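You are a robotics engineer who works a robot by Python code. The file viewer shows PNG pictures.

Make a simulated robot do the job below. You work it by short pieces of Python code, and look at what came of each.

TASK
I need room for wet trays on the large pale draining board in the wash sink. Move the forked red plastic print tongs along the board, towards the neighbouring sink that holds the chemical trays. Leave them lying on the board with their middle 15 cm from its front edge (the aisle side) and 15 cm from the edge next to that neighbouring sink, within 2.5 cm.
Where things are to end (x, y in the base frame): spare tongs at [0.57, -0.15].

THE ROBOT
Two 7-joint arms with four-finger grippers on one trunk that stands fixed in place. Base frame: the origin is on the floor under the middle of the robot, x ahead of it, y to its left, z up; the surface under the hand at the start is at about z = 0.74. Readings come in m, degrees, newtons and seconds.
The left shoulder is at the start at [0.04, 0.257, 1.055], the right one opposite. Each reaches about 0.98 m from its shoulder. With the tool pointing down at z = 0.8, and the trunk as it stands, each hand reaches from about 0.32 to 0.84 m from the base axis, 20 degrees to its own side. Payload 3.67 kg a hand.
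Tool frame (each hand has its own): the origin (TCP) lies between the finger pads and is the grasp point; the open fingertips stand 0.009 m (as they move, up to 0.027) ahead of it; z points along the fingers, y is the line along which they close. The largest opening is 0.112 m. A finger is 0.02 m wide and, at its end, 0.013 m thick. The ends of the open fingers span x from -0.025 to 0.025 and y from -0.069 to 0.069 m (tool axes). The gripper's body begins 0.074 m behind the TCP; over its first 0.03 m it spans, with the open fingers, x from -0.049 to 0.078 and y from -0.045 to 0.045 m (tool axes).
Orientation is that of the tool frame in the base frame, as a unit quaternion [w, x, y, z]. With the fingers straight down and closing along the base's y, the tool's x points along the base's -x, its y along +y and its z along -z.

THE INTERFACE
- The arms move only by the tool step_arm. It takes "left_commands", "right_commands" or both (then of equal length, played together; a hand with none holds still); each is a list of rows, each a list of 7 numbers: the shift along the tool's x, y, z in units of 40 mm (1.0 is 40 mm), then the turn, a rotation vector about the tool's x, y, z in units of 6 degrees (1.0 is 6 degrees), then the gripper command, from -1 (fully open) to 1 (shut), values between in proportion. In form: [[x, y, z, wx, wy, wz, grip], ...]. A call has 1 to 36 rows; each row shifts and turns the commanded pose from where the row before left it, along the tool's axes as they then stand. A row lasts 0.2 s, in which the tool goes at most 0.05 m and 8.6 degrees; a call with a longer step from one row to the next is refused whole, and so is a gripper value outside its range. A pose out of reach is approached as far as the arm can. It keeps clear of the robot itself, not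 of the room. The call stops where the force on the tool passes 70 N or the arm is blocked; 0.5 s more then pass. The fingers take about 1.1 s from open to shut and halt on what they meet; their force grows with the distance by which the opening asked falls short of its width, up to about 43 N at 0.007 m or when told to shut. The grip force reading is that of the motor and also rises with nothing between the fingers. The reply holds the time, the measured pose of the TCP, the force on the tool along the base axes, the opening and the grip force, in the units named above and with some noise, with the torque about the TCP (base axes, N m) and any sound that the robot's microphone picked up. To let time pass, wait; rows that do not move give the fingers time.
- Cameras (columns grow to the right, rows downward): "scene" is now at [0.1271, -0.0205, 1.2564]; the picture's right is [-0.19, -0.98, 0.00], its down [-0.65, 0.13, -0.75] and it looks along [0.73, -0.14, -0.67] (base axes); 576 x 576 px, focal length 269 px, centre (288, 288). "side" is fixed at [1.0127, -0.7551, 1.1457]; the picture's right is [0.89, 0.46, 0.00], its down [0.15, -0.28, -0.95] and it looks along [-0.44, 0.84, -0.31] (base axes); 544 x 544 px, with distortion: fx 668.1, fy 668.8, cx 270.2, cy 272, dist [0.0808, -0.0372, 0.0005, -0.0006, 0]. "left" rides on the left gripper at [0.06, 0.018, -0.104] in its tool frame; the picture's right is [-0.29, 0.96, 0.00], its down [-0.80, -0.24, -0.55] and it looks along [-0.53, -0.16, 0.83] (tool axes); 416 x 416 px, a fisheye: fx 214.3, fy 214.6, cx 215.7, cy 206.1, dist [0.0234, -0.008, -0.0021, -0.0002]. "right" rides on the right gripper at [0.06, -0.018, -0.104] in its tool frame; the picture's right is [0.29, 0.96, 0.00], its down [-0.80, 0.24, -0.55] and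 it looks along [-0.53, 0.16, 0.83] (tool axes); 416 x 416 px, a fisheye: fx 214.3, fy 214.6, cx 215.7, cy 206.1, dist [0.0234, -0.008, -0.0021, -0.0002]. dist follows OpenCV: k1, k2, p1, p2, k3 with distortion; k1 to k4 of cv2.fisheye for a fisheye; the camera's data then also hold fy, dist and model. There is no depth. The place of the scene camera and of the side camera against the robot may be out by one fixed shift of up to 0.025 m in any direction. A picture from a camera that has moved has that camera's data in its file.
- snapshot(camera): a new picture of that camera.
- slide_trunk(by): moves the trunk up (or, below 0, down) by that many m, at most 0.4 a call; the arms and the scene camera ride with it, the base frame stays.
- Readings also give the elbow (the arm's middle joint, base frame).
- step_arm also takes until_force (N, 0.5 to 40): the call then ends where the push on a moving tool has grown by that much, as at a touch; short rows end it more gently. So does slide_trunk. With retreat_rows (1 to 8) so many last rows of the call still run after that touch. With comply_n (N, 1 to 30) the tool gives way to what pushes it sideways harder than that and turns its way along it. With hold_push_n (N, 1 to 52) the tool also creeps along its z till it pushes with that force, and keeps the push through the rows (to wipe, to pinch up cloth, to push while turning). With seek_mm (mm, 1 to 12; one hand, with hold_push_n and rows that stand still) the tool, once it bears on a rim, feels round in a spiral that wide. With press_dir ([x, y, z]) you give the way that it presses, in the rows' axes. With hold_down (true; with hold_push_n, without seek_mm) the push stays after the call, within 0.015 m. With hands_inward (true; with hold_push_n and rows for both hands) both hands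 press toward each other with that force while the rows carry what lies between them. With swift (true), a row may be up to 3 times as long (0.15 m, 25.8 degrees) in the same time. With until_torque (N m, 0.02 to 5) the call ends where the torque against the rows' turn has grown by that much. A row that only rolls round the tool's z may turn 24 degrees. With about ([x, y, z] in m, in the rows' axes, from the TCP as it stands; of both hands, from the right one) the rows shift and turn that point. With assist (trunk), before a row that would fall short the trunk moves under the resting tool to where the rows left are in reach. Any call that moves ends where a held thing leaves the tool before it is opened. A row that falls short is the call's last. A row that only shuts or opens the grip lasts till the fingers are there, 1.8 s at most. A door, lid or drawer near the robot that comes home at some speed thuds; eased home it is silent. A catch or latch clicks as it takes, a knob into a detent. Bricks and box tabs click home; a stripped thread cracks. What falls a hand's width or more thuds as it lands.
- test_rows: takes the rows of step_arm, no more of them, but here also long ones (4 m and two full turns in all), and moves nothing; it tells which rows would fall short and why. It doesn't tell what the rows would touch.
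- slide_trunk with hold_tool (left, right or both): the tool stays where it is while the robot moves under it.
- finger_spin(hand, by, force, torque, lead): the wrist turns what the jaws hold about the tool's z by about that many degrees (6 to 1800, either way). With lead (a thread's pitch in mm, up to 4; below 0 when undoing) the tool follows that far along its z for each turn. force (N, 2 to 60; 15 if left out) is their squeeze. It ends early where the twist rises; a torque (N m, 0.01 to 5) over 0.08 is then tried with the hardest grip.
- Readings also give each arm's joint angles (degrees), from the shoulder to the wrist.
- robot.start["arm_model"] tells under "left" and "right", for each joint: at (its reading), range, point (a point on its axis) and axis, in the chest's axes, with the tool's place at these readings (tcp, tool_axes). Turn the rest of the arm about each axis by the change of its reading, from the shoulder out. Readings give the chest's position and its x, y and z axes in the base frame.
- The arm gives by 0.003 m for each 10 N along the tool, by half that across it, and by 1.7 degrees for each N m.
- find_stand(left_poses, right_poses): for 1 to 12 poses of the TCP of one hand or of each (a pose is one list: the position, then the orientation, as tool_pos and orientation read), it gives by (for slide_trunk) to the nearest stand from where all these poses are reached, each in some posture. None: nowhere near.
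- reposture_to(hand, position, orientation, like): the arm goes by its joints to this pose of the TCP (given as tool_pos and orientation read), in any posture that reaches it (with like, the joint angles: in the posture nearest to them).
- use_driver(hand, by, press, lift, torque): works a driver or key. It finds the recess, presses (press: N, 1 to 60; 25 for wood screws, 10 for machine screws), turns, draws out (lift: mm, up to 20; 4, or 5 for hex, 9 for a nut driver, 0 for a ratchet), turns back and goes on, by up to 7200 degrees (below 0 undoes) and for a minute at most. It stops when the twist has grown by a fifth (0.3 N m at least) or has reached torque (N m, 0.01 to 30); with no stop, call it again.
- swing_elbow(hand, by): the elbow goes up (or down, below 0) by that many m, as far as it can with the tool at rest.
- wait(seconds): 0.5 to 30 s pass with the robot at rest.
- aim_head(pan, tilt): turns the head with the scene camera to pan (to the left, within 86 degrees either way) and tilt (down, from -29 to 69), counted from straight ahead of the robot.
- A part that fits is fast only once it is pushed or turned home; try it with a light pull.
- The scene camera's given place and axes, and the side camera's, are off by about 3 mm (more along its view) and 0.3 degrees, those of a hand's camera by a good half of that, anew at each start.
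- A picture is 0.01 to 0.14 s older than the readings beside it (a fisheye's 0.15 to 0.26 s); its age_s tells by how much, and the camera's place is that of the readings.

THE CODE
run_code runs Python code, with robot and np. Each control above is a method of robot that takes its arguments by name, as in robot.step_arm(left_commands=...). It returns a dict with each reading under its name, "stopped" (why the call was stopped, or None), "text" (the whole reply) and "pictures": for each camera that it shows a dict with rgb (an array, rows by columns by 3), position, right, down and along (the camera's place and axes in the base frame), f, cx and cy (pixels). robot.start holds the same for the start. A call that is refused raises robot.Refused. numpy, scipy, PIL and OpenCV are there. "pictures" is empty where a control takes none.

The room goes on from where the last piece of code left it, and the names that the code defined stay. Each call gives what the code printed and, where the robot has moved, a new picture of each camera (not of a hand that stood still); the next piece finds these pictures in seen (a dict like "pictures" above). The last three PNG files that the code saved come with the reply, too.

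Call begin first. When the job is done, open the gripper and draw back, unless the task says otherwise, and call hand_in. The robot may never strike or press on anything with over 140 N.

Request:
begin()

```text
The code runs in /workdir/runs/start0.
time: 0.0
left_tool_pos: [0.5642, 0.1561, 0.9482]
left_orientation: [-0.001, 0.001, 1.0, 0.001]
left_contact_force: [0.2, 0.9, 0.5]
left_torque: [0.01, 0.02, -0.03]
left_finger_gap: 0.112
left_finger_force: 0.1
left_joint angles: [77.1, 36.6, -57.8, 98.4, 82.3, -115.3, 57.1]
left_elbow: [0.3323, 0.4437, 1.0062]
right_tool_pos: [0.5973, -0.3701, 0.8967]
right_orientation: [-0.001, 0.0, 1.0, 0.0]
right_contact_force: [0.1, -0.1, -0.1]
right_torque: [0.0, -0.02, 0.03]
right_finger_gap: 0.1122
right_finger_force: 0.1
right_joint angles: [60.3, 51.4, -40.0, 92.6, 71.1, -115.3, 28.7]
right_elbow: [0.2563, -0.5199, 0.9607]
trunk travel left (down, up): [-0.175, 0.339]
chest position: [0.0049, -0.0008, 1.0533]
chest axes: [[1.0, -0.0004, -0.005], [0.0004, 1.0, 0.0007], [0.005, -0.0007, 1.0]]
head pan, tilt: [-10.9, 41.5]
at 0 s; pictures: scene, right, left, side
```

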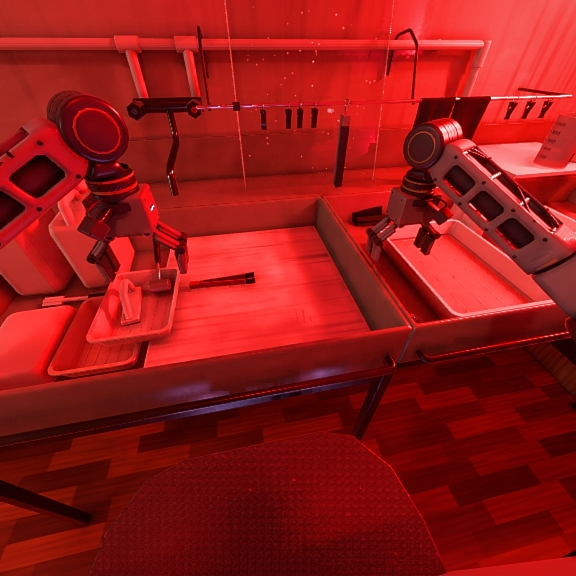

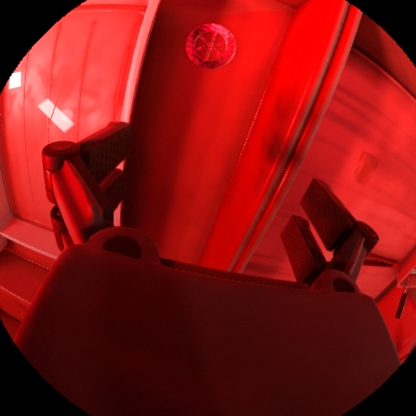

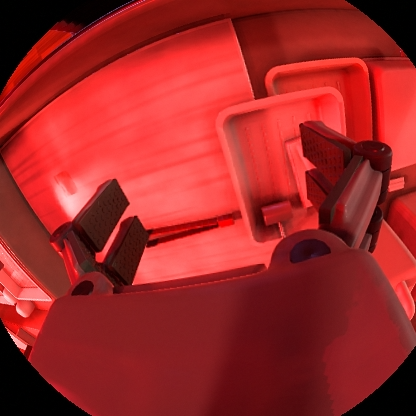

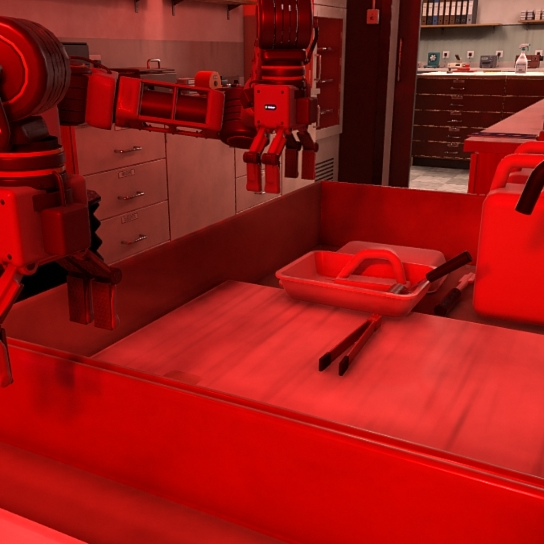

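```python
from PIL import Image
import cv2, os
print(robot.start.keys())
P=robot.start['pictures']
for k,v in P.items():
    print(k,{a:(b if a!='rgb' else b.shape) for a,b in v.items()})
def enh(rgb):
    a=rgb.astype(float)
    g=0.45*a[...,0]+0.9*a[...,1]+0.5*a[...,2]
    g=np.clip(g/np.percentile(g,99.5),0,1)**0.7*255
    return g.astype(np.uint8)
def crop(p,box,scale,name,gray=False):
    im=Image.fromarray(enh(p['rgb']) if gray else p['rgb']).crop(box)
    im=im.resize((im.width*scale,im.height*scale),Image.BICUBIC); im.save(name)
crop(P['scene'],(60,180,440,400),3,'a.png')
crop(P['side'],(240,230,500,420),4,'b.png')
crop(P['left'],(100,150,300,290),5,'c.png')
```

```text
dict_keys(['stopped', 'text', 'time', 'left_tool_pos', 'left_orientation', 'left_contact_force', 'left_torque', 'left_finger_gap', 'left_finger_force', 'left_joint angles', 'left_elbow', 'right_tool_pos', 'right_orientation', 'right_contact_force', 'right_torque', 'right_finger_gap', 'right_finger_force', 'right_joint angles', 'right_elbow', 'trunk travel left (down, up)', 'chest position', 'chest axes', 'head pan, tilt', 'pictures', 'arm_model'])
scene {'position': array([ 0.1271, -0.0205,  1.2564]), 'right': array([-1.898e-01, -9.818e-01,  2.000e-04]), 'down': array([-0.6549,  0.1264, -0.7451]), 'along': array([ 0.7315, -0.1416, -0.667 ]), 'f': 269.3, 'cx': 288.0, 'cy': 288.0, 'age_s': 0.107, 'rgb': (576, 576, 3)}
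right {'position': array([ 0.5358, -0.3889,  1.    ]), 'right': array([-2.889e-01,  9.574e-01, -2.000e-04]), 'down': array([0.7971, 0.2406, 0.5539]), 'along': array([ 0.5304,  0.1598, -0.8325]), 'f': 214.3, 'cx': 215.7, 'cy': 206.1, 'fy': 214.6, 'dist': array([ 0.0234, -0.008 , -0.0021, -0.0002]), 'model': 'fisheye', 'age_s': 0.249, 'rgb': (416, 416, 3)}
left {'position': array([0.5043, 0.1729, 1.0523]), 'right': array([0.2895, 0.9571, 0.0022]), 'down': array([ 0.7975, -0.2425,  0.5524]), 'along': array([ 0.5292, -0.1582, -0.8336]), 'f': 214.3, 'cx': 215.7, 'cy': 206.1, 'fy': 214.6, 'dist': array([ 0.0234, -0.008 , -0.0021, -0.0002]), 'model': 'fisheye', 'age_s': 0.188, 'rgb': (416, 416, 3)}
side {'position': array([ 1.0127, -0.7551,  1.1457]), 'right': array([0.8869, 0.4619, 0.    ]), 'down': array([ 0.1451, -0.2786, -0.9494]), 'along': array([-0.4385,  0.842 , -0.3141]), 'f': 668.1, 'cx': 270.2, 'cy': 272.0, 'fy': 668.8, 'dist': array([ 0.0808, -0.0372,  0.0005, -0.0006,  0.    ]), 'model': 'radial', 'age_s': 0.122, 'rgb': (544, 544, 3)}
at 0 s; pictures: a.png, b.png, c.png
```

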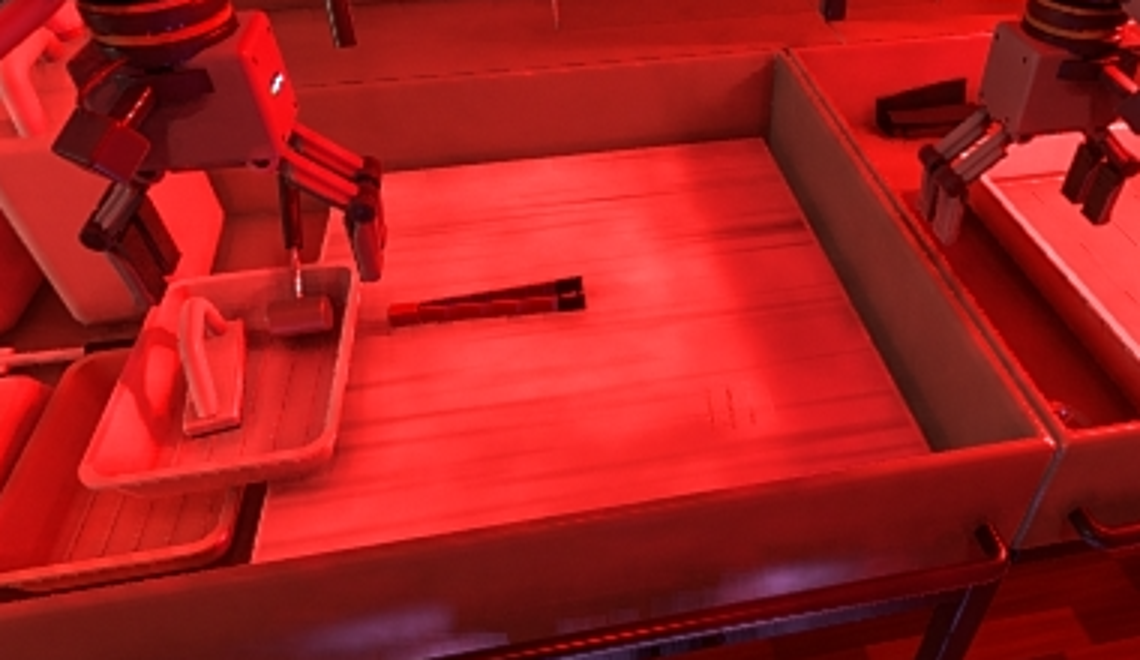

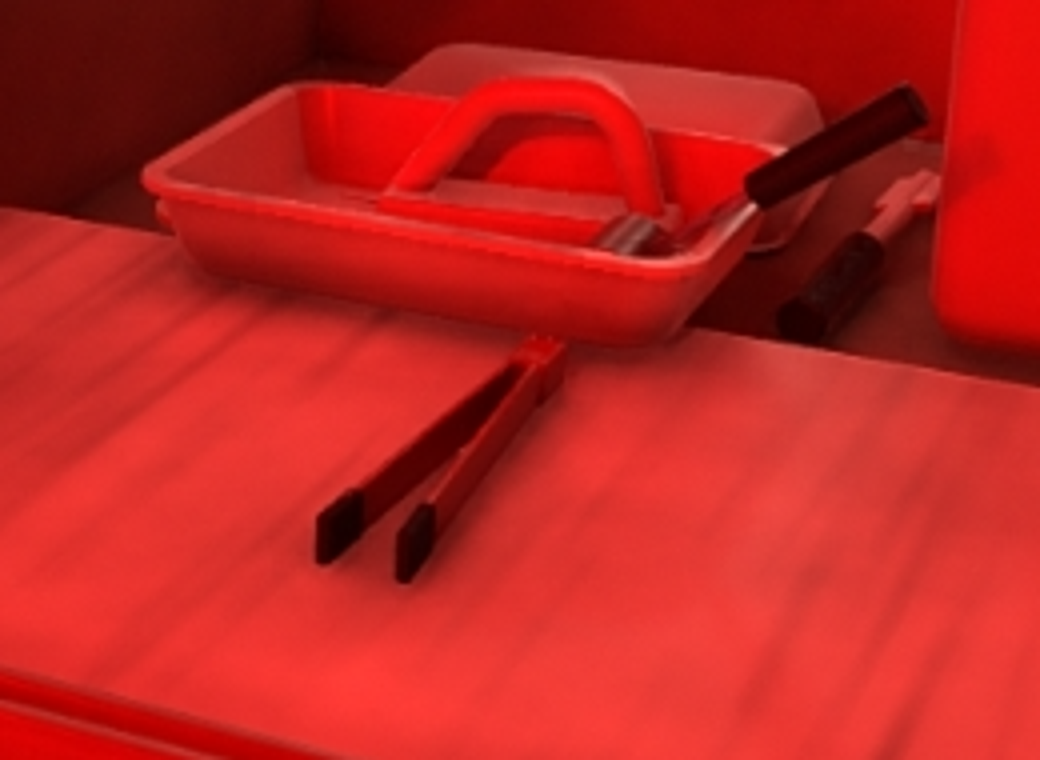

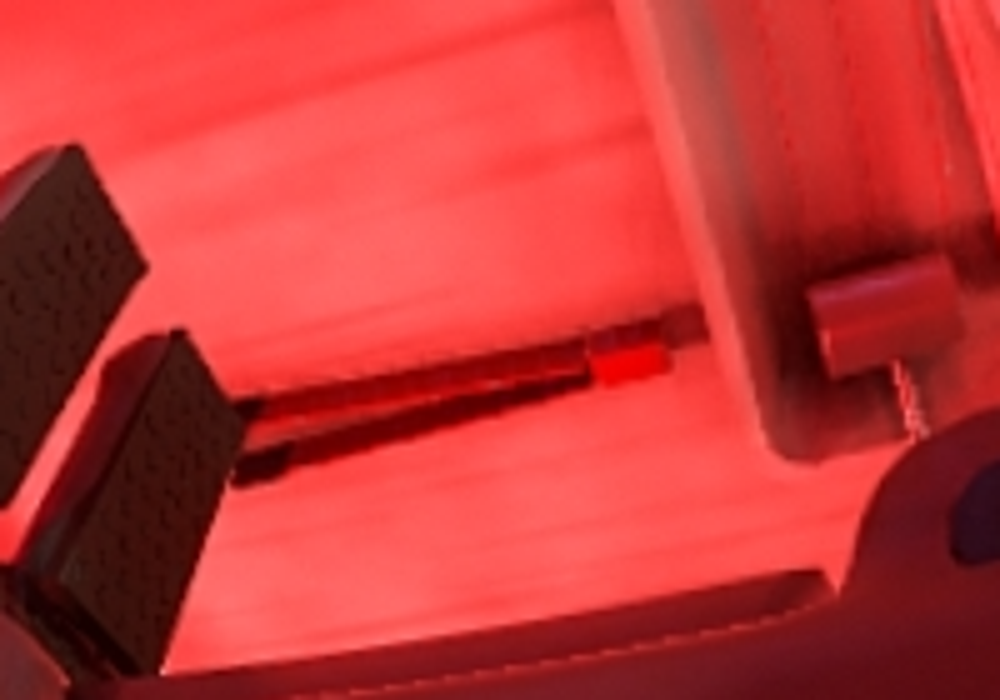

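```python
from scipy.spatial.transform import Rotation as Rot
def ray(p,u,v):
    f=p['f']; fy=p.get('fy',f); K=np.array([[f,0,p['cx']],[0,fy,p['cy']],[0,0,1.]])
    pt=np.array([[[u,v]]],float)
    m=p.get('model')
    if m=='fisheye': x,y=cv2.fisheye.undistortPoints(pt,K,np.array(p['dist']))[0,0]
    elif m=='radial': x,y=cv2.undistortPoints(pt,K,np.array(p['dist']))[0,0]
    else: x,y=(u-p['cx'])/f,(v-p['cy'])/fy
    d=x*np.array(p['right'])+y*np.array(p['down'])+np.array(p['along'])
    return np.array(p['position']),d/np.linalg.norm(d)
def onz(p,u,v,z):
    o,d=ray(p,u,v); return o+d*(z-o[2])/d[2]
def proj(p,X):
    X=np.array(X,float)-p['position']; c=np.array([X@p['right'],X@p['down'],X@p['along']])
    f=p['f']; fy=p.get('fy',f); K=np.array([[f,0,p['cx']],[0,fy,p['cy']],[0,0,1.]])
    m=p.get('model')
    if m=='fisheye': return cv2.fisheye.projectPoints(c.reshape(1,1,3),np.zeros(3),np.zeros(3),K,np.array(p['dist']))[0].ravel()
    if m=='radial': return cv2.projectPoints(c.reshape(1,1,3),np.zeros(3),np.zeros(3),K,np.array(p['dist']))[0].ravel()
    return np.array([p['cx']+f*c[0]/c[2],p['cy']+fy*c[1]/c[2]])
def tri(rs):
    A=np.zeros((3,3));b=np.zeros(3)
    for o,d in rs:
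        M=np.eye(3)-np.outer(d,d);A+=M;b+=M@o
    X=np.linalg.solve(A,b)
    return X,[np.linalg.norm(np.cross(X-o,d)) for o,d in rs]
np.set_printoptions(precision=4,suppress=True)
sc=lambda u,v:(60+u/3-.5,180+v/3-.5)
sd=lambda u,v:(240+u/4-.5,230+v/4-.5)
lf=lambda u,v:(100+u/5-.5,150+v/5-.5)
print('hinge top',tri([ray(P['scene'],*sc(390,308)),ray(P['side'],*sd(548,340)),ray(P['left'],*lf(667,360))]))
print('tip near top',tri([ray(P['scene'],*sc(584,293)),ray(P['side'],*sd(322,514))]))
print('tip far top',tri([ray(P['scene'],*sc(581,277)),ray(P['side'],*sd(402,532))]))
for z in (0.74,0.755):
  print(z,[onz(P['scene'],*sc(*q),z) for q in [(390,308),(584,293),(581,277),(765,138),(932,450),(250,562),(335,205)]])
  print([onz(P['side'],*sd(*q),z) for q in [(548,340),(322,514),(402,532)]], onz(P['side'],228,280,z),onz(P['side'],92,357,z))
  print([onz(P['left'],*lf(*q),z) for q in [(667,360),(235,470)]], onz(P['left'],230,19,z), onz(P['left'],2,152,z))
```

```text
hinge top (array([0.7246, 0.1379, 0.7737]), [np.float64(0.004363430972404391), np.float64(0.0011884380190905995), np.float64(0.004870465863229135)])
tip near top (array([ 0.7131, -0.0393,  0.7765]), [np.float64(0.0022100827630842936), np.float64(0.002210082763084345)])
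tip far top (array([ 0.7395, -0.0385,  0.7755]), [np.float64(0.001640451873815513), np.float64(0.0016404518738155033)])
0.74 [array([0.7737, 0.1499, 0.74  ]), array([ 0.7607, -0.0394,  0.74  ]), array([ 0.7871, -0.0389,  0.74  ]), array([ 1.031 , -0.3001,  0.74  ]), array([ 0.5054, -0.299 ,  0.74  ]), array([0.5017, 0.2272, 0.74  ]), array([0.9738, 0.2261, 0.74  ])]
[array([0.7   , 0.2179, 0.74  ]), array([0.6834, 0.0272, 0.74  ]), array([0.7132, 0.027 , 0.74  ])] [0.3984 0.254  0.74  ] [ 0.4002 -0.115   0.74  ]
[array([0.7443, 0.1341, 0.74  ]), array([ 0.7497, -0.0505,  0.74  ])] [0.4249 0.2174 0.74  ] [ 0.4339 -0.288   0.74  ]
0.755 [array([0.755 , 0.1449, 0.755 ]), array([ 0.7423, -0.0389,  0.755 ]), array([ 0.7679, -0.0384,  0.755 ]), array([ 1.0048, -0.292 ,  0.755 ]), array([ 0.4944, -0.291 ,  0.755 ]), array([0.4908, 0.22  , 0.755 ]), array([0.9492, 0.2189, 0.755 ])]
[array([0.7116, 0.1819, 0.755 ]), array([ 0.6956, -0.0017,  0.755 ]), array([ 0.7243, -0.0019,  0.755 ])] [0.4211 0.2167 0.755 ] [ 0.4228 -0.1387  0.755 ]
[array([0.7328, 0.136 , 0.755 ]), array([ 0.7379, -0.0398,  0.755 ])] [0.4287 0.2152 0.755 ] [ 0.4373 -0.2659  0.755 ]
at 0 s; pictures: none, as the robot has not moved
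```

```python
crop(P['scene'],(100,0,500,240),3,'a.png',True)
crop(P['side'],(0,0,544,544),2,'b.png',True)
state=dict(robot.start)
def Rq(q): return Rot.from_quat([q[1],q[2],q[3],q[0]])
def qR(R):
    q=R.as_quat(); return [q[3],q[0],q[1],q[2]]
def down(yaw):  # tool pointing down, turned about base z by yaw degrees from start
    return Rot.from_euler('z',yaw,degrees=True)*Rot.from_matrix(np.diag([-1.,1,-1]))
def rows_to(p0,R0,p1,R1,grip,step=0.03,ang=6.0,n=None):
    p0=np.array(p0,float);p1=np.array(p1,float)
    rv=(R0.inv()*R1).as_rotvec()
    if n is None: n=max(1,int(np.ceil(max(np.linalg.norm(p1-p0)/step,np.degrees(np.linalg.norm(rv))/ang))))
    rows=[];R=R0
    for i in range(n):
        d=R.inv().apply((p1-p0)/n)/0.04
        rows.append([*map(float,d),*map(float,np.degrees(rv/n)/6),float(grip)])
        R=R*Rot.from_rotvec(rv/n)
    return rows
p0=np.array(state['left_tool_pos']);R0=Rq(state['left_orientation'])
for yaw in (90,-90):
    r=rows_to(p0,R0,[0.725,0.055,0.92],down(yaw),-1,ang=8)
    r+=rows_to([0.725,0.055,0.92],down(yaw),[0.725,0.055,0.77],down(yaw),-1,step=0.05)
    r+=rows_to([0.725,0.055,0.77],down(yaw),[0.725,0.055,0.83],down(yaw),-1,step=0.05)
    r+=rows_to([0.725,0.055,0.83],down(yaw),[0.57,-0.145,0.83],down(yaw),-1,step=0.05)
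    r+=rows_to([0.57,-0.145,0.83],down(yaw),[0.57,-0.145,0.77],down(yaw),-1,step=0.05)
    print(yaw,len(r),robot.test_rows(left_commands=r)['text'])
print(robot.start['arm_model']['left'])
```

```text
90 26 every row is in reach
-90 26 every row is in reach
{'at': [77.11, 36.59, -57.76, 98.4, 82.3, -115.32, 57.06], 'range': [[-66.0, 170.0], [-23.0, 147.0], [-147.0, 147.0], [2.0, 144.0], [-164.0, 164.0], [-115.0, 115.0], [-172.0, 172.0]], 'point': [[0.0347, 0.1819, 0.001], [0.0347, 0.2573, 0.0009], [0.1174, 0.3202, -0.0176], [0.3298, 0.4448, -0.0475], [0.4201, 0.3637, 0.0041], [0.5525, 0.1576, 0.1215], [0.553, 0.1575, 0.0665]], 'axis': [[0.0, -1.0, 0.0007], [0.2182, 0.0007, 0.9759], [-0.7836, -0.5959, 0.1756], [0.1257, -0.429, -0.8945], [-0.4874, 0.7586, -0.4323], [-0.8395, -0.5434, -0.0072], [-0.0088, 0.0005, 1.0]], 'slides': [False, False, False, False, False, False, False], 'tcp': [0.5545, 0.1575, -0.1], 'tool_axes': [[-1.0, 0.0005, -0.0088], [0.0005, 1.0, -0.0005], [0.0088, -0.0005, -1.0]]}
at 0 s; pictures: scene, side, a.png, b.png
```

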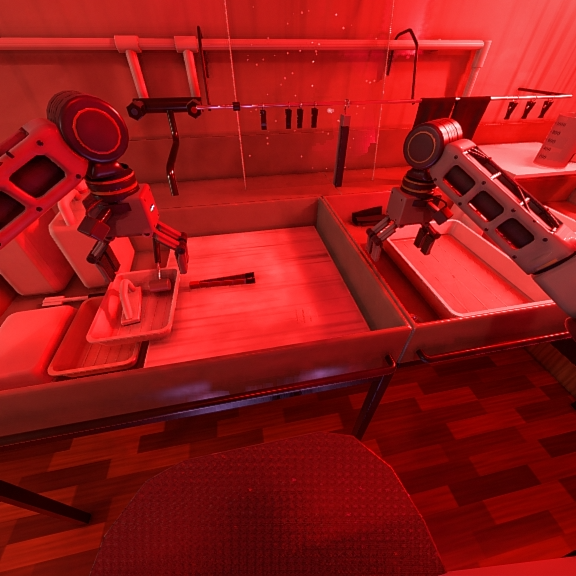

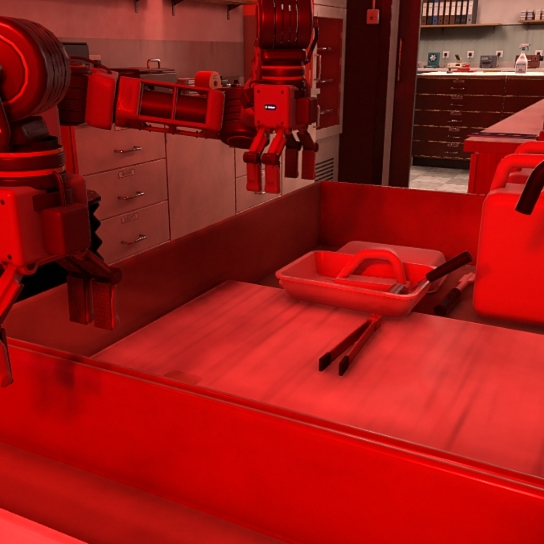

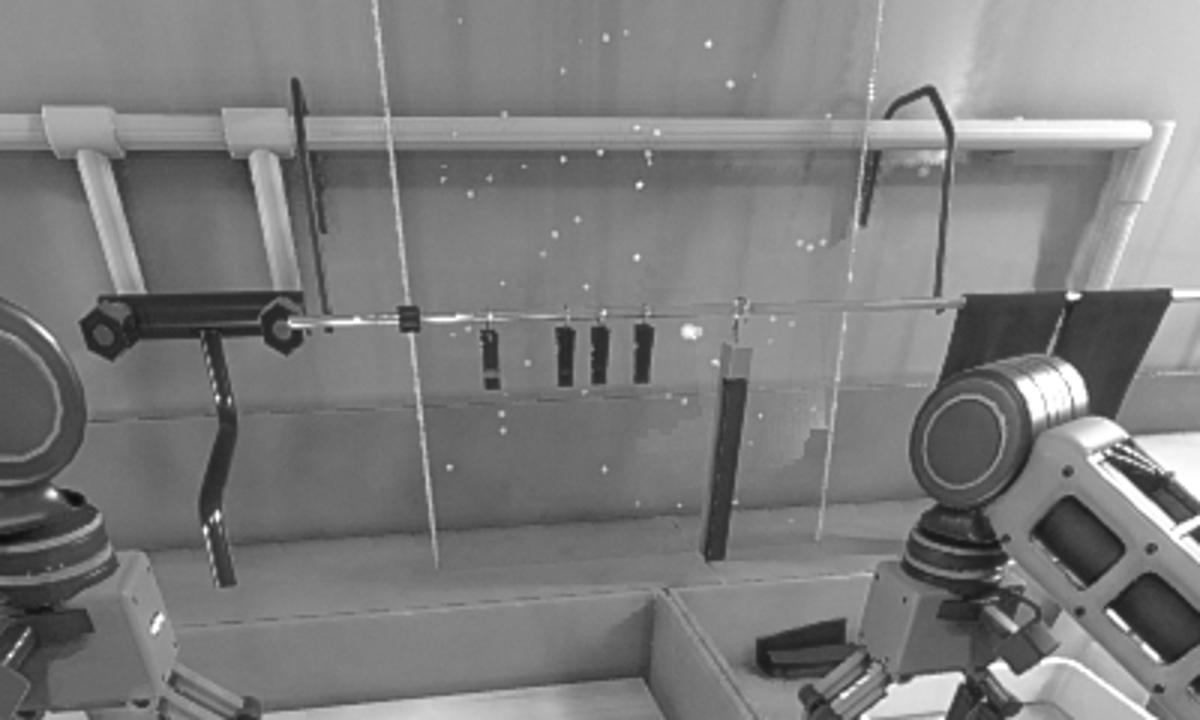

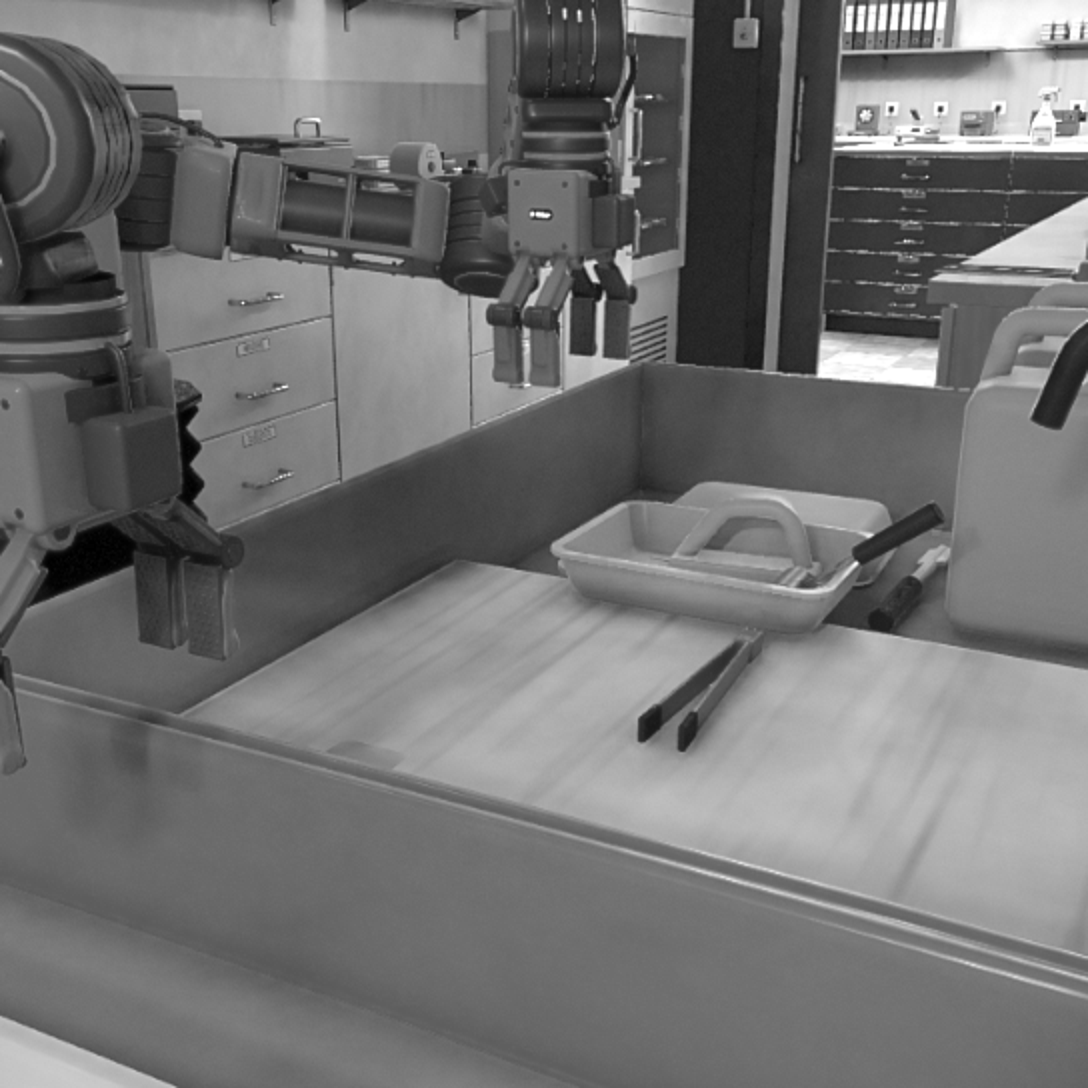

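```python
print('spout',tri([ray(P['scene'],175,193),ray(P['side'],523,210)]))
print('tray corner',tri([ray(P['scene'],*sc(355,270)),ray(P['side'],*sd(690,265))]))
def show(r):
    global state
    state={**state,**{k:v for k,v in r.items() if k!='pictures'}}
    print(r['text'])
def go(p1,R1,grip,hand='left',step=0.03,ang=6.0,n=None,extra=0,**kw):
    p0=state[hand+'_tool_pos'];R0=Rq(state[hand+'_orientation'])
    rows=rows_to(p0,R0,p1,R1,grip,step,ang,n)+[[0,0,0,0,0,0,float(grip)]]*extra
    r=robot.step_arm(**{hand+'_commands':rows},**kw); show(r); return r
r=go([0.70,0.05,0.92],down(-90),-1,extra=2)
```

```text
spout (array([0.9095, 0.1486, 0.9507]), [np.float64(0.0021531723813500926), np.float64(0.002153172381350144)])
tray corner (array([0.7671, 0.1686, 0.7978]), [np.float64(0.002633092229361968), np.float64(0.0026330922293619045)])
time: 4.3
left_tool_pos: [0.697, 0.0497, 0.9219]
left_orientation: [0.0, 0.706, 0.709, 0.0]
left_contact_force: [1.0, 0.0, 0.3]
left_mean force: [0.13, 0.04, -0.05]
left_torque: [0.01, 0.02, -0.02]
left_finger_gap: 0.112
left_finger_force: 0.1
left_joint angles: [90.8, 12.8, -77.2, 57.9, 83.5, -101.1, -45.2]
left_elbow: [0.3886, 0.3031, 1.0724]
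right_tool_pos: [0.5973, -0.37, 0.8966]
right_orientation: [-0.001, 0.0, 1.0, 0.001]
right_contact_force: [-0.4, 0.0, 0.2]
right_mean force: [-0.35, 0.15, 0.18]
right_torque: [0.0, 0.0, 0.02]
right_finger_gap: 0.1122
right_finger_force: 0.0
right_joint angles: [59.6, 51.5, -39.9, 92.8, 70.9, -114.8, 28.8]
right_elbow: [0.2528, -0.5181, 0.9623]
left joints allow a turn about the tool's z of: [120.0, -220.0]
trunk travel left (down, up): [-0.175, 0.339]
chest position: [0.0052, -0.0011, 1.0596]
chest axes: [[1.0, 0.0, -0.0054], [0.0, 1.0, 0.0014], [0.0054, -0.0014, 1.0]]
head pan, tilt: [-10.9, 41.5]
at 4 s; pictures: scene, left, side
```

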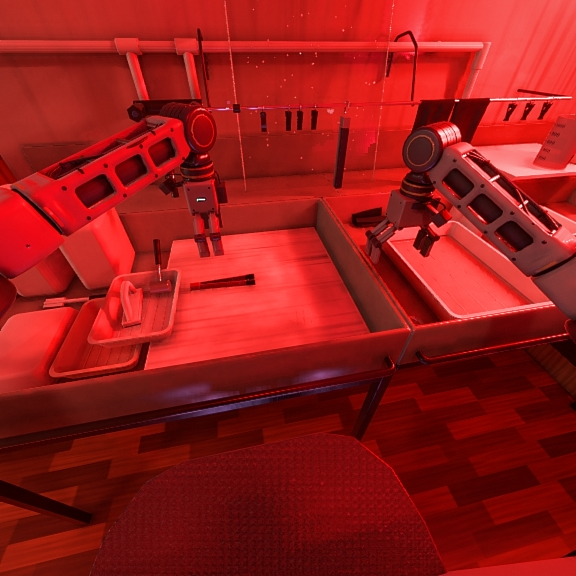

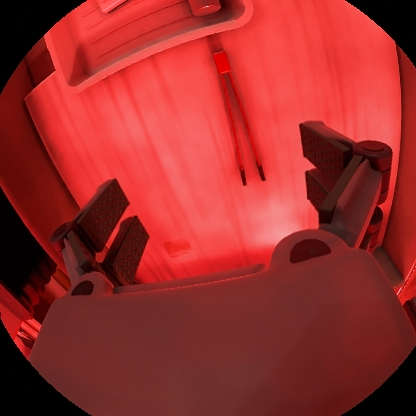

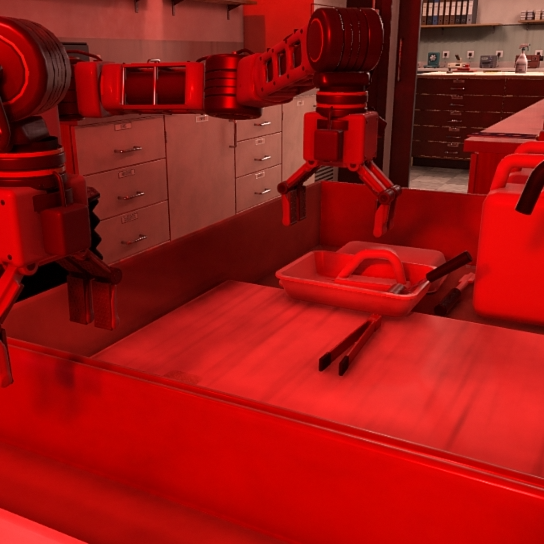

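```python
S1=dict(seen)
crop(S1['left'],(180,20,300,200),6,'a.png')
crop(S1['left'],(130,210,230,290),8,'b.png',True)
crop(S1['scene'],(170,250,350,350),6,'c.png',True)
print({a:b for a,b in S1['left'].items() if a!='rgb'})
```

```text
{'position': array([0.7168, 0.1083, 1.0259]), 'right': array([ 0.9588, -0.284 , -0.0004]), 'down': array([-0.2366, -0.7993,  0.5524]), 'along': array([-0.1572, -0.5295, -0.8335]), 'f': 214.3, 'cx': 215.7, 'cy': 206.1, 'fy': 214.6, 'dist': array([ 0.0234, -0.008 , -0.0021, -0.0002]), 'model': 'fisheye', 'age_s': 0.189}
at 4 s; pictures: a.png, b.png, c.png
```

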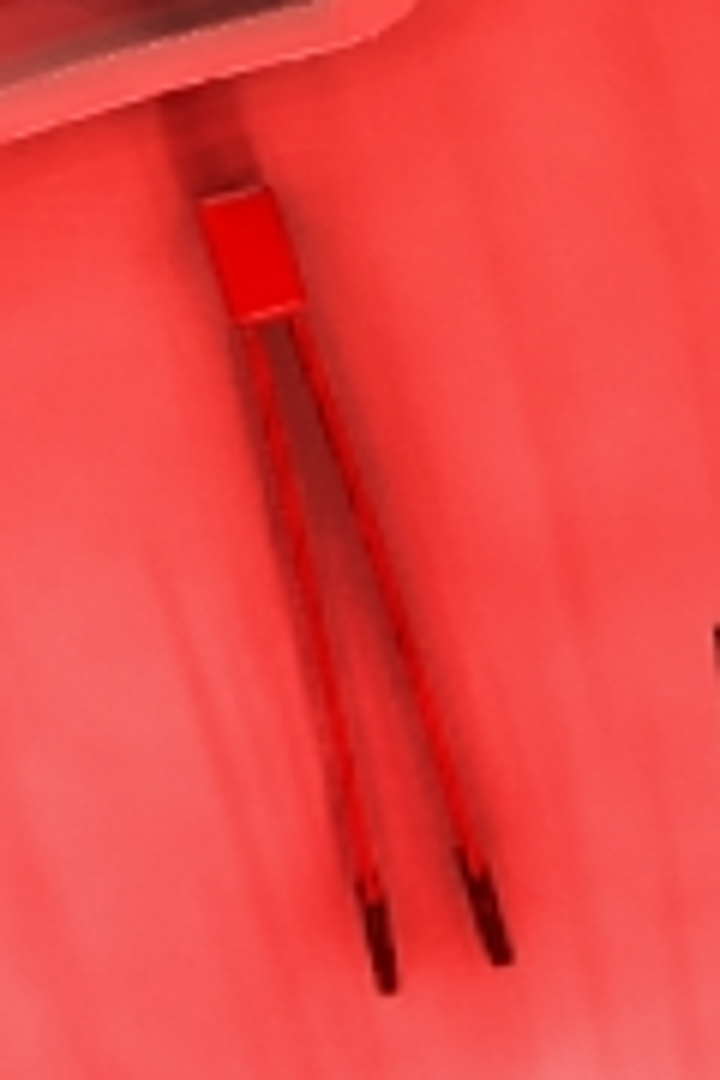

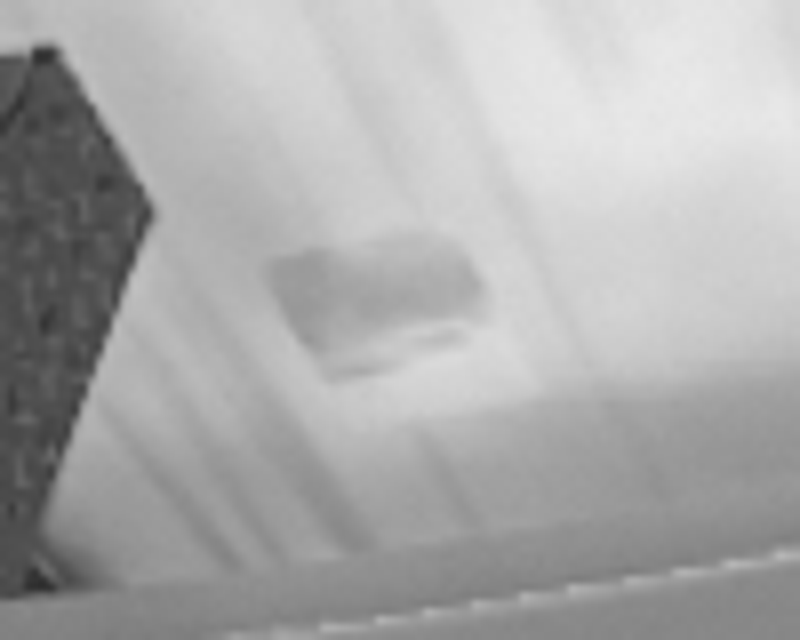

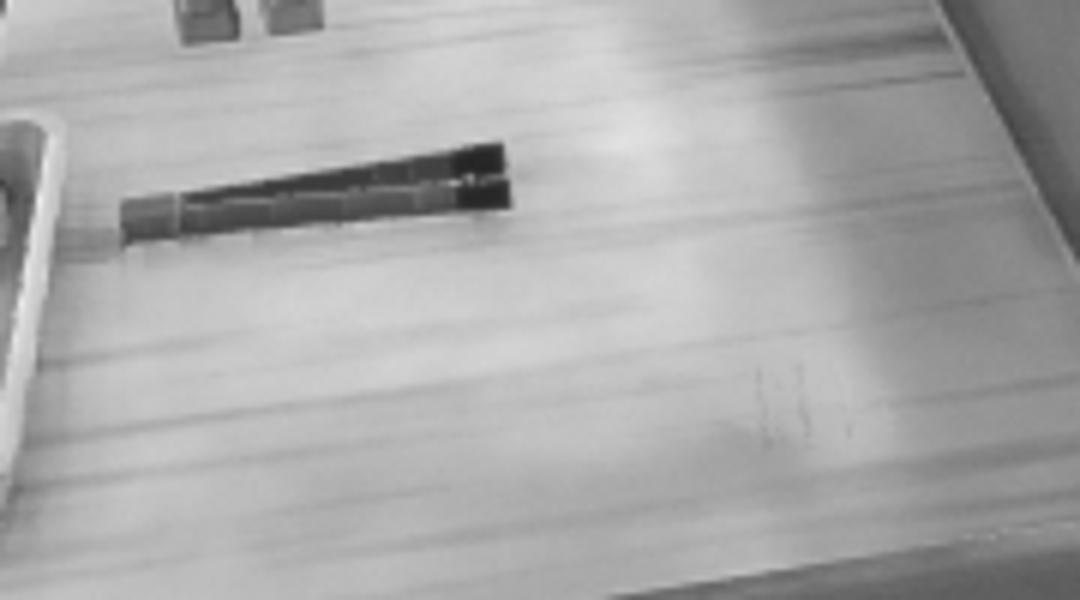

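```python
l1=lambda u,v:(180+u/6-.5,20+v/6-.5)
s1=lambda u,v:(170+u/6-.5,250+v/6-.5)
L0=P['left'];L1=S1['left']
print('hinge end',tri([ray(L1,*l1(233,194)),ray(L0,*lf(667,360))]))
print('hinge inner',tri([ray(L1,*l1(269,313)),ray(L0,*lf(593,371))]))
print('far tip start',tri([ray(L1,*l1(480,877)),ray(L0,*lf(290,465))]))
print('tip near',tri([ray(L1,*l1(388,993)),ray(S1['scene'],*s1(510,179)),ray(P['side'],*sd(322,514))]))
print('tip far',tri([ray(L1,*l1(504,964)),ray(S1['scene'],*s1(503,144)),ray(P['side'],*sd(402,532))]))
print('tip near bottom',tri([ray(S1['scene'],*s1(511,208)),ray(P['side'],*sd(322,564))]))
print('board front-left',tri([ray(L1,26,97),ray(L0,230,19),ray(P['side'],228,280)]))
for z in (0.77,0.775,0.78):
    print(z,[onz(L1,*l1(*q),z) for q in [(233,194),(388,993),(504,964)]])
```

```text
hinge end (array([0.7286, 0.1383, 0.7613]), [np.float64(0.0016463877107524636), np.float64(0.001646387710752407)])
hinge inner (array([0.7284, 0.1127, 0.758 ]), [np.float64(0.002385803360522617), np.float64(0.0023858033605226618)])
far tip start (array([ 0.7427, -0.0176,  0.7532]), [np.float64(0.00015394019601429988), np.float64(0.00015394019601413223)])
tip near (array([ 0.7136, -0.0358,  0.773 ]), [np.float64(0.004766887692923356), np.float64(0.003607229640176956), np.float64(0.003413482804966836)])
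tip far (array([ 0.7406, -0.0353,  0.7729]), [np.float64(0.004375603333483088), np.float64(0.00333711027935396), np.float64(0.0032844986578353524)])
tip near bottom (array([ 0.7124, -0.0382,  0.7578]), [np.float64(0.0014100886625847593), np.float64(0.0014100886625847385)])
board front-left (array([0.4277, 0.2156, 0.7511]), [np.float64(0.0072211719760500994), np.float64(0.0002093514659365616), np.float64(0.007196960425317933)])
0.77 [array([0.7287, 0.1388, 0.77  ]), array([ 0.7153, -0.0324,  0.77  ]), array([ 0.7424, -0.0323,  0.77  ])]
0.775 [array([0.7285, 0.1382, 0.775 ]), array([ 0.7153, -0.0296,  0.775 ]), array([ 0.7419, -0.0296,  0.775 ])]
0.78 [array([0.7283, 0.1376, 0.78  ]), array([ 0.7153, -0.0269,  0.78  ]), array([ 0.7414, -0.0268,  0.78  ])]
at 4 s; pictures: none, as the robot has not moved
```

```python
r=go([0.729,0.056,0.83],down(-90),0.1,step=0.02,extra=3)
S2=r['pictures']
print(S2.keys())
```

```text
time: 6.0
left_tool_pos: [0.7313, 0.058, 0.8287]
left_orientation: [-0.001, 0.709, 0.705, 0.001]
left_contact_force: [-0.6, 0.8, -0.1]
left_mean force: [0.66, -0.02, -0.26]
left_torque: [-0.02, 0.02, 0.0]
left_finger_gap: 0.0499
left_finger_force: 0.1
left_joint angles: [84.6, 8.9, -78.9, 47.9, 78.9, -93.7, -52.2]
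left_elbow: [0.3898, 0.2806, 1.035]
right_tool_pos: [0.5973, -0.3701, 0.8966]
right_orientation: [-0.001, 0.0, 1.0, 0.001]
right_contact_force: [0.3, -0.2, 0.0]
right_mean force: [-0.04, 0.03, -0.1]
right_torque: [0.0, 0.0, 0.01]
right_finger_gap: 0.1122
right_finger_force: 0.0
right_joint angles: [59.6, 51.5, -39.9, 92.8, 70.9, -114.9, 28.8]
right_elbow: [0.2528, -0.5181, 0.9623]
left joints allow a turn about the tool's z of: [120.0, -220.0]
trunk travel left (down, up): [-0.181, 0.333]
chest position: [0.0053, -0.0012, 1.0596]
chest axes: [[1.0, 0.0, -0.0055], [0.0, 1.0, 0.0014], [0.0055, -0.0014, 1.0]]
head pan, tilt: [-10.9, 41.5]
dict_keys([])
at 6 s; pictures: scene, left, side
```

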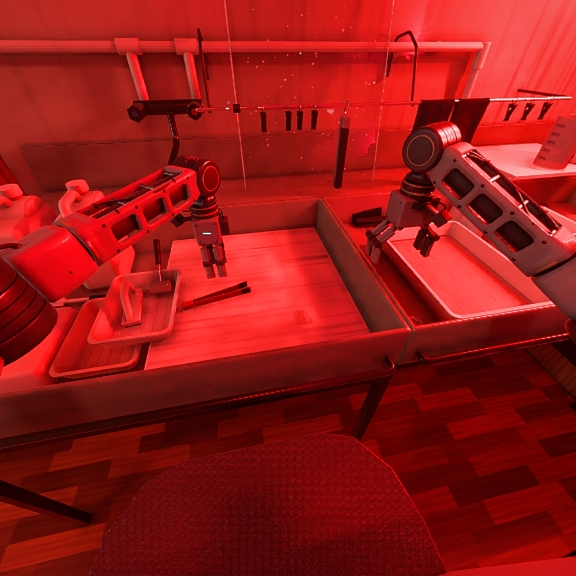

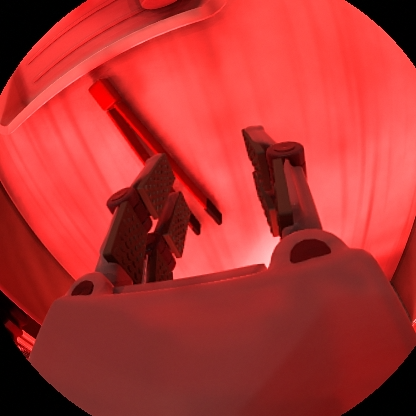

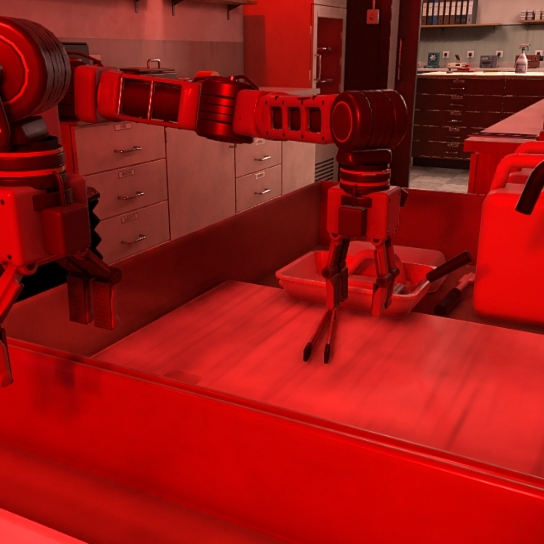

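```python
S2=dict(seen)
r=robot.wait(seconds=2); show(r)
S3={c:robot.snapshot(camera=c)['pictures'][c] for c in ('left','scene','side')}
def pair(a,b,box,scale,name):
    ims=[Image.fromarray(x['rgb']).crop(box) for x in (a,b)]
    W=Image.new('RGB',(ims[0].width*2,ims[0].height))
    W.paste(ims[0],(0,0));W.paste(ims[1],(ims[0].width,0))
    W.resize((W.width*scale,W.height*scale),Image.BICUBIC).save(name)
pair(S2['left'],S3['left'],(70,50,250,260),4,'a.png')
pair(S1['scene'],S3['scene'],(80,220,270,370),4,'b.png')
pair(S1['side'],S3['side'],(270,230,480,400),3,'c.png')
```

```text
time: 8.0
left_tool_pos: [0.7314, 0.058, 0.8288]
left_orientation: [-0.001, 0.709, 0.705, 0.001]
left_contact_force: [0.1, 0.5, -0.1]
left_mean force: [-0.09, -0.05, 0.1]
left_torque: [-0.04, -0.04, 0.02]
left_finger_gap: 0.0499
left_finger_force: 0.0
left_joint angles: [84.6, 8.9, -78.9, 47.9, 78.9, -93.7, -52.2]
left_elbow: [0.3898, 0.2806, 1.035]
right_tool_pos: [0.5974, -0.37, 0.8965]
right_orientation: [-0.001, 0.0, 1.0, 0.001]
right_contact_force: [-0.7, 0.5, 0.7]
right_mean force: [-0.01, 0.06, -0.02]
right_torque: [-0.01, 0.02, 0.01]
right_finger_gap: 0.1122
right_finger_force: 0.1
right_joint angles: [59.6, 51.5, -39.9, 92.8, 70.9, -114.9, 28.8]
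right_elbow: [0.2528, -0.5181, 0.9623]
trunk travel left (down, up): [-0.181, 0.333]
chest position: [0.0054, -0.0012, 1.0596]
chest axes: [[1.0, 0.0, -0.0056], [0.0, 1.0, 0.0014], [0.0056, -0.0014, 1.0]]
head pan, tilt: [-10.9, 41.5]
at 8 s; pictures: scene, side, a.png, b.png, c.png
```

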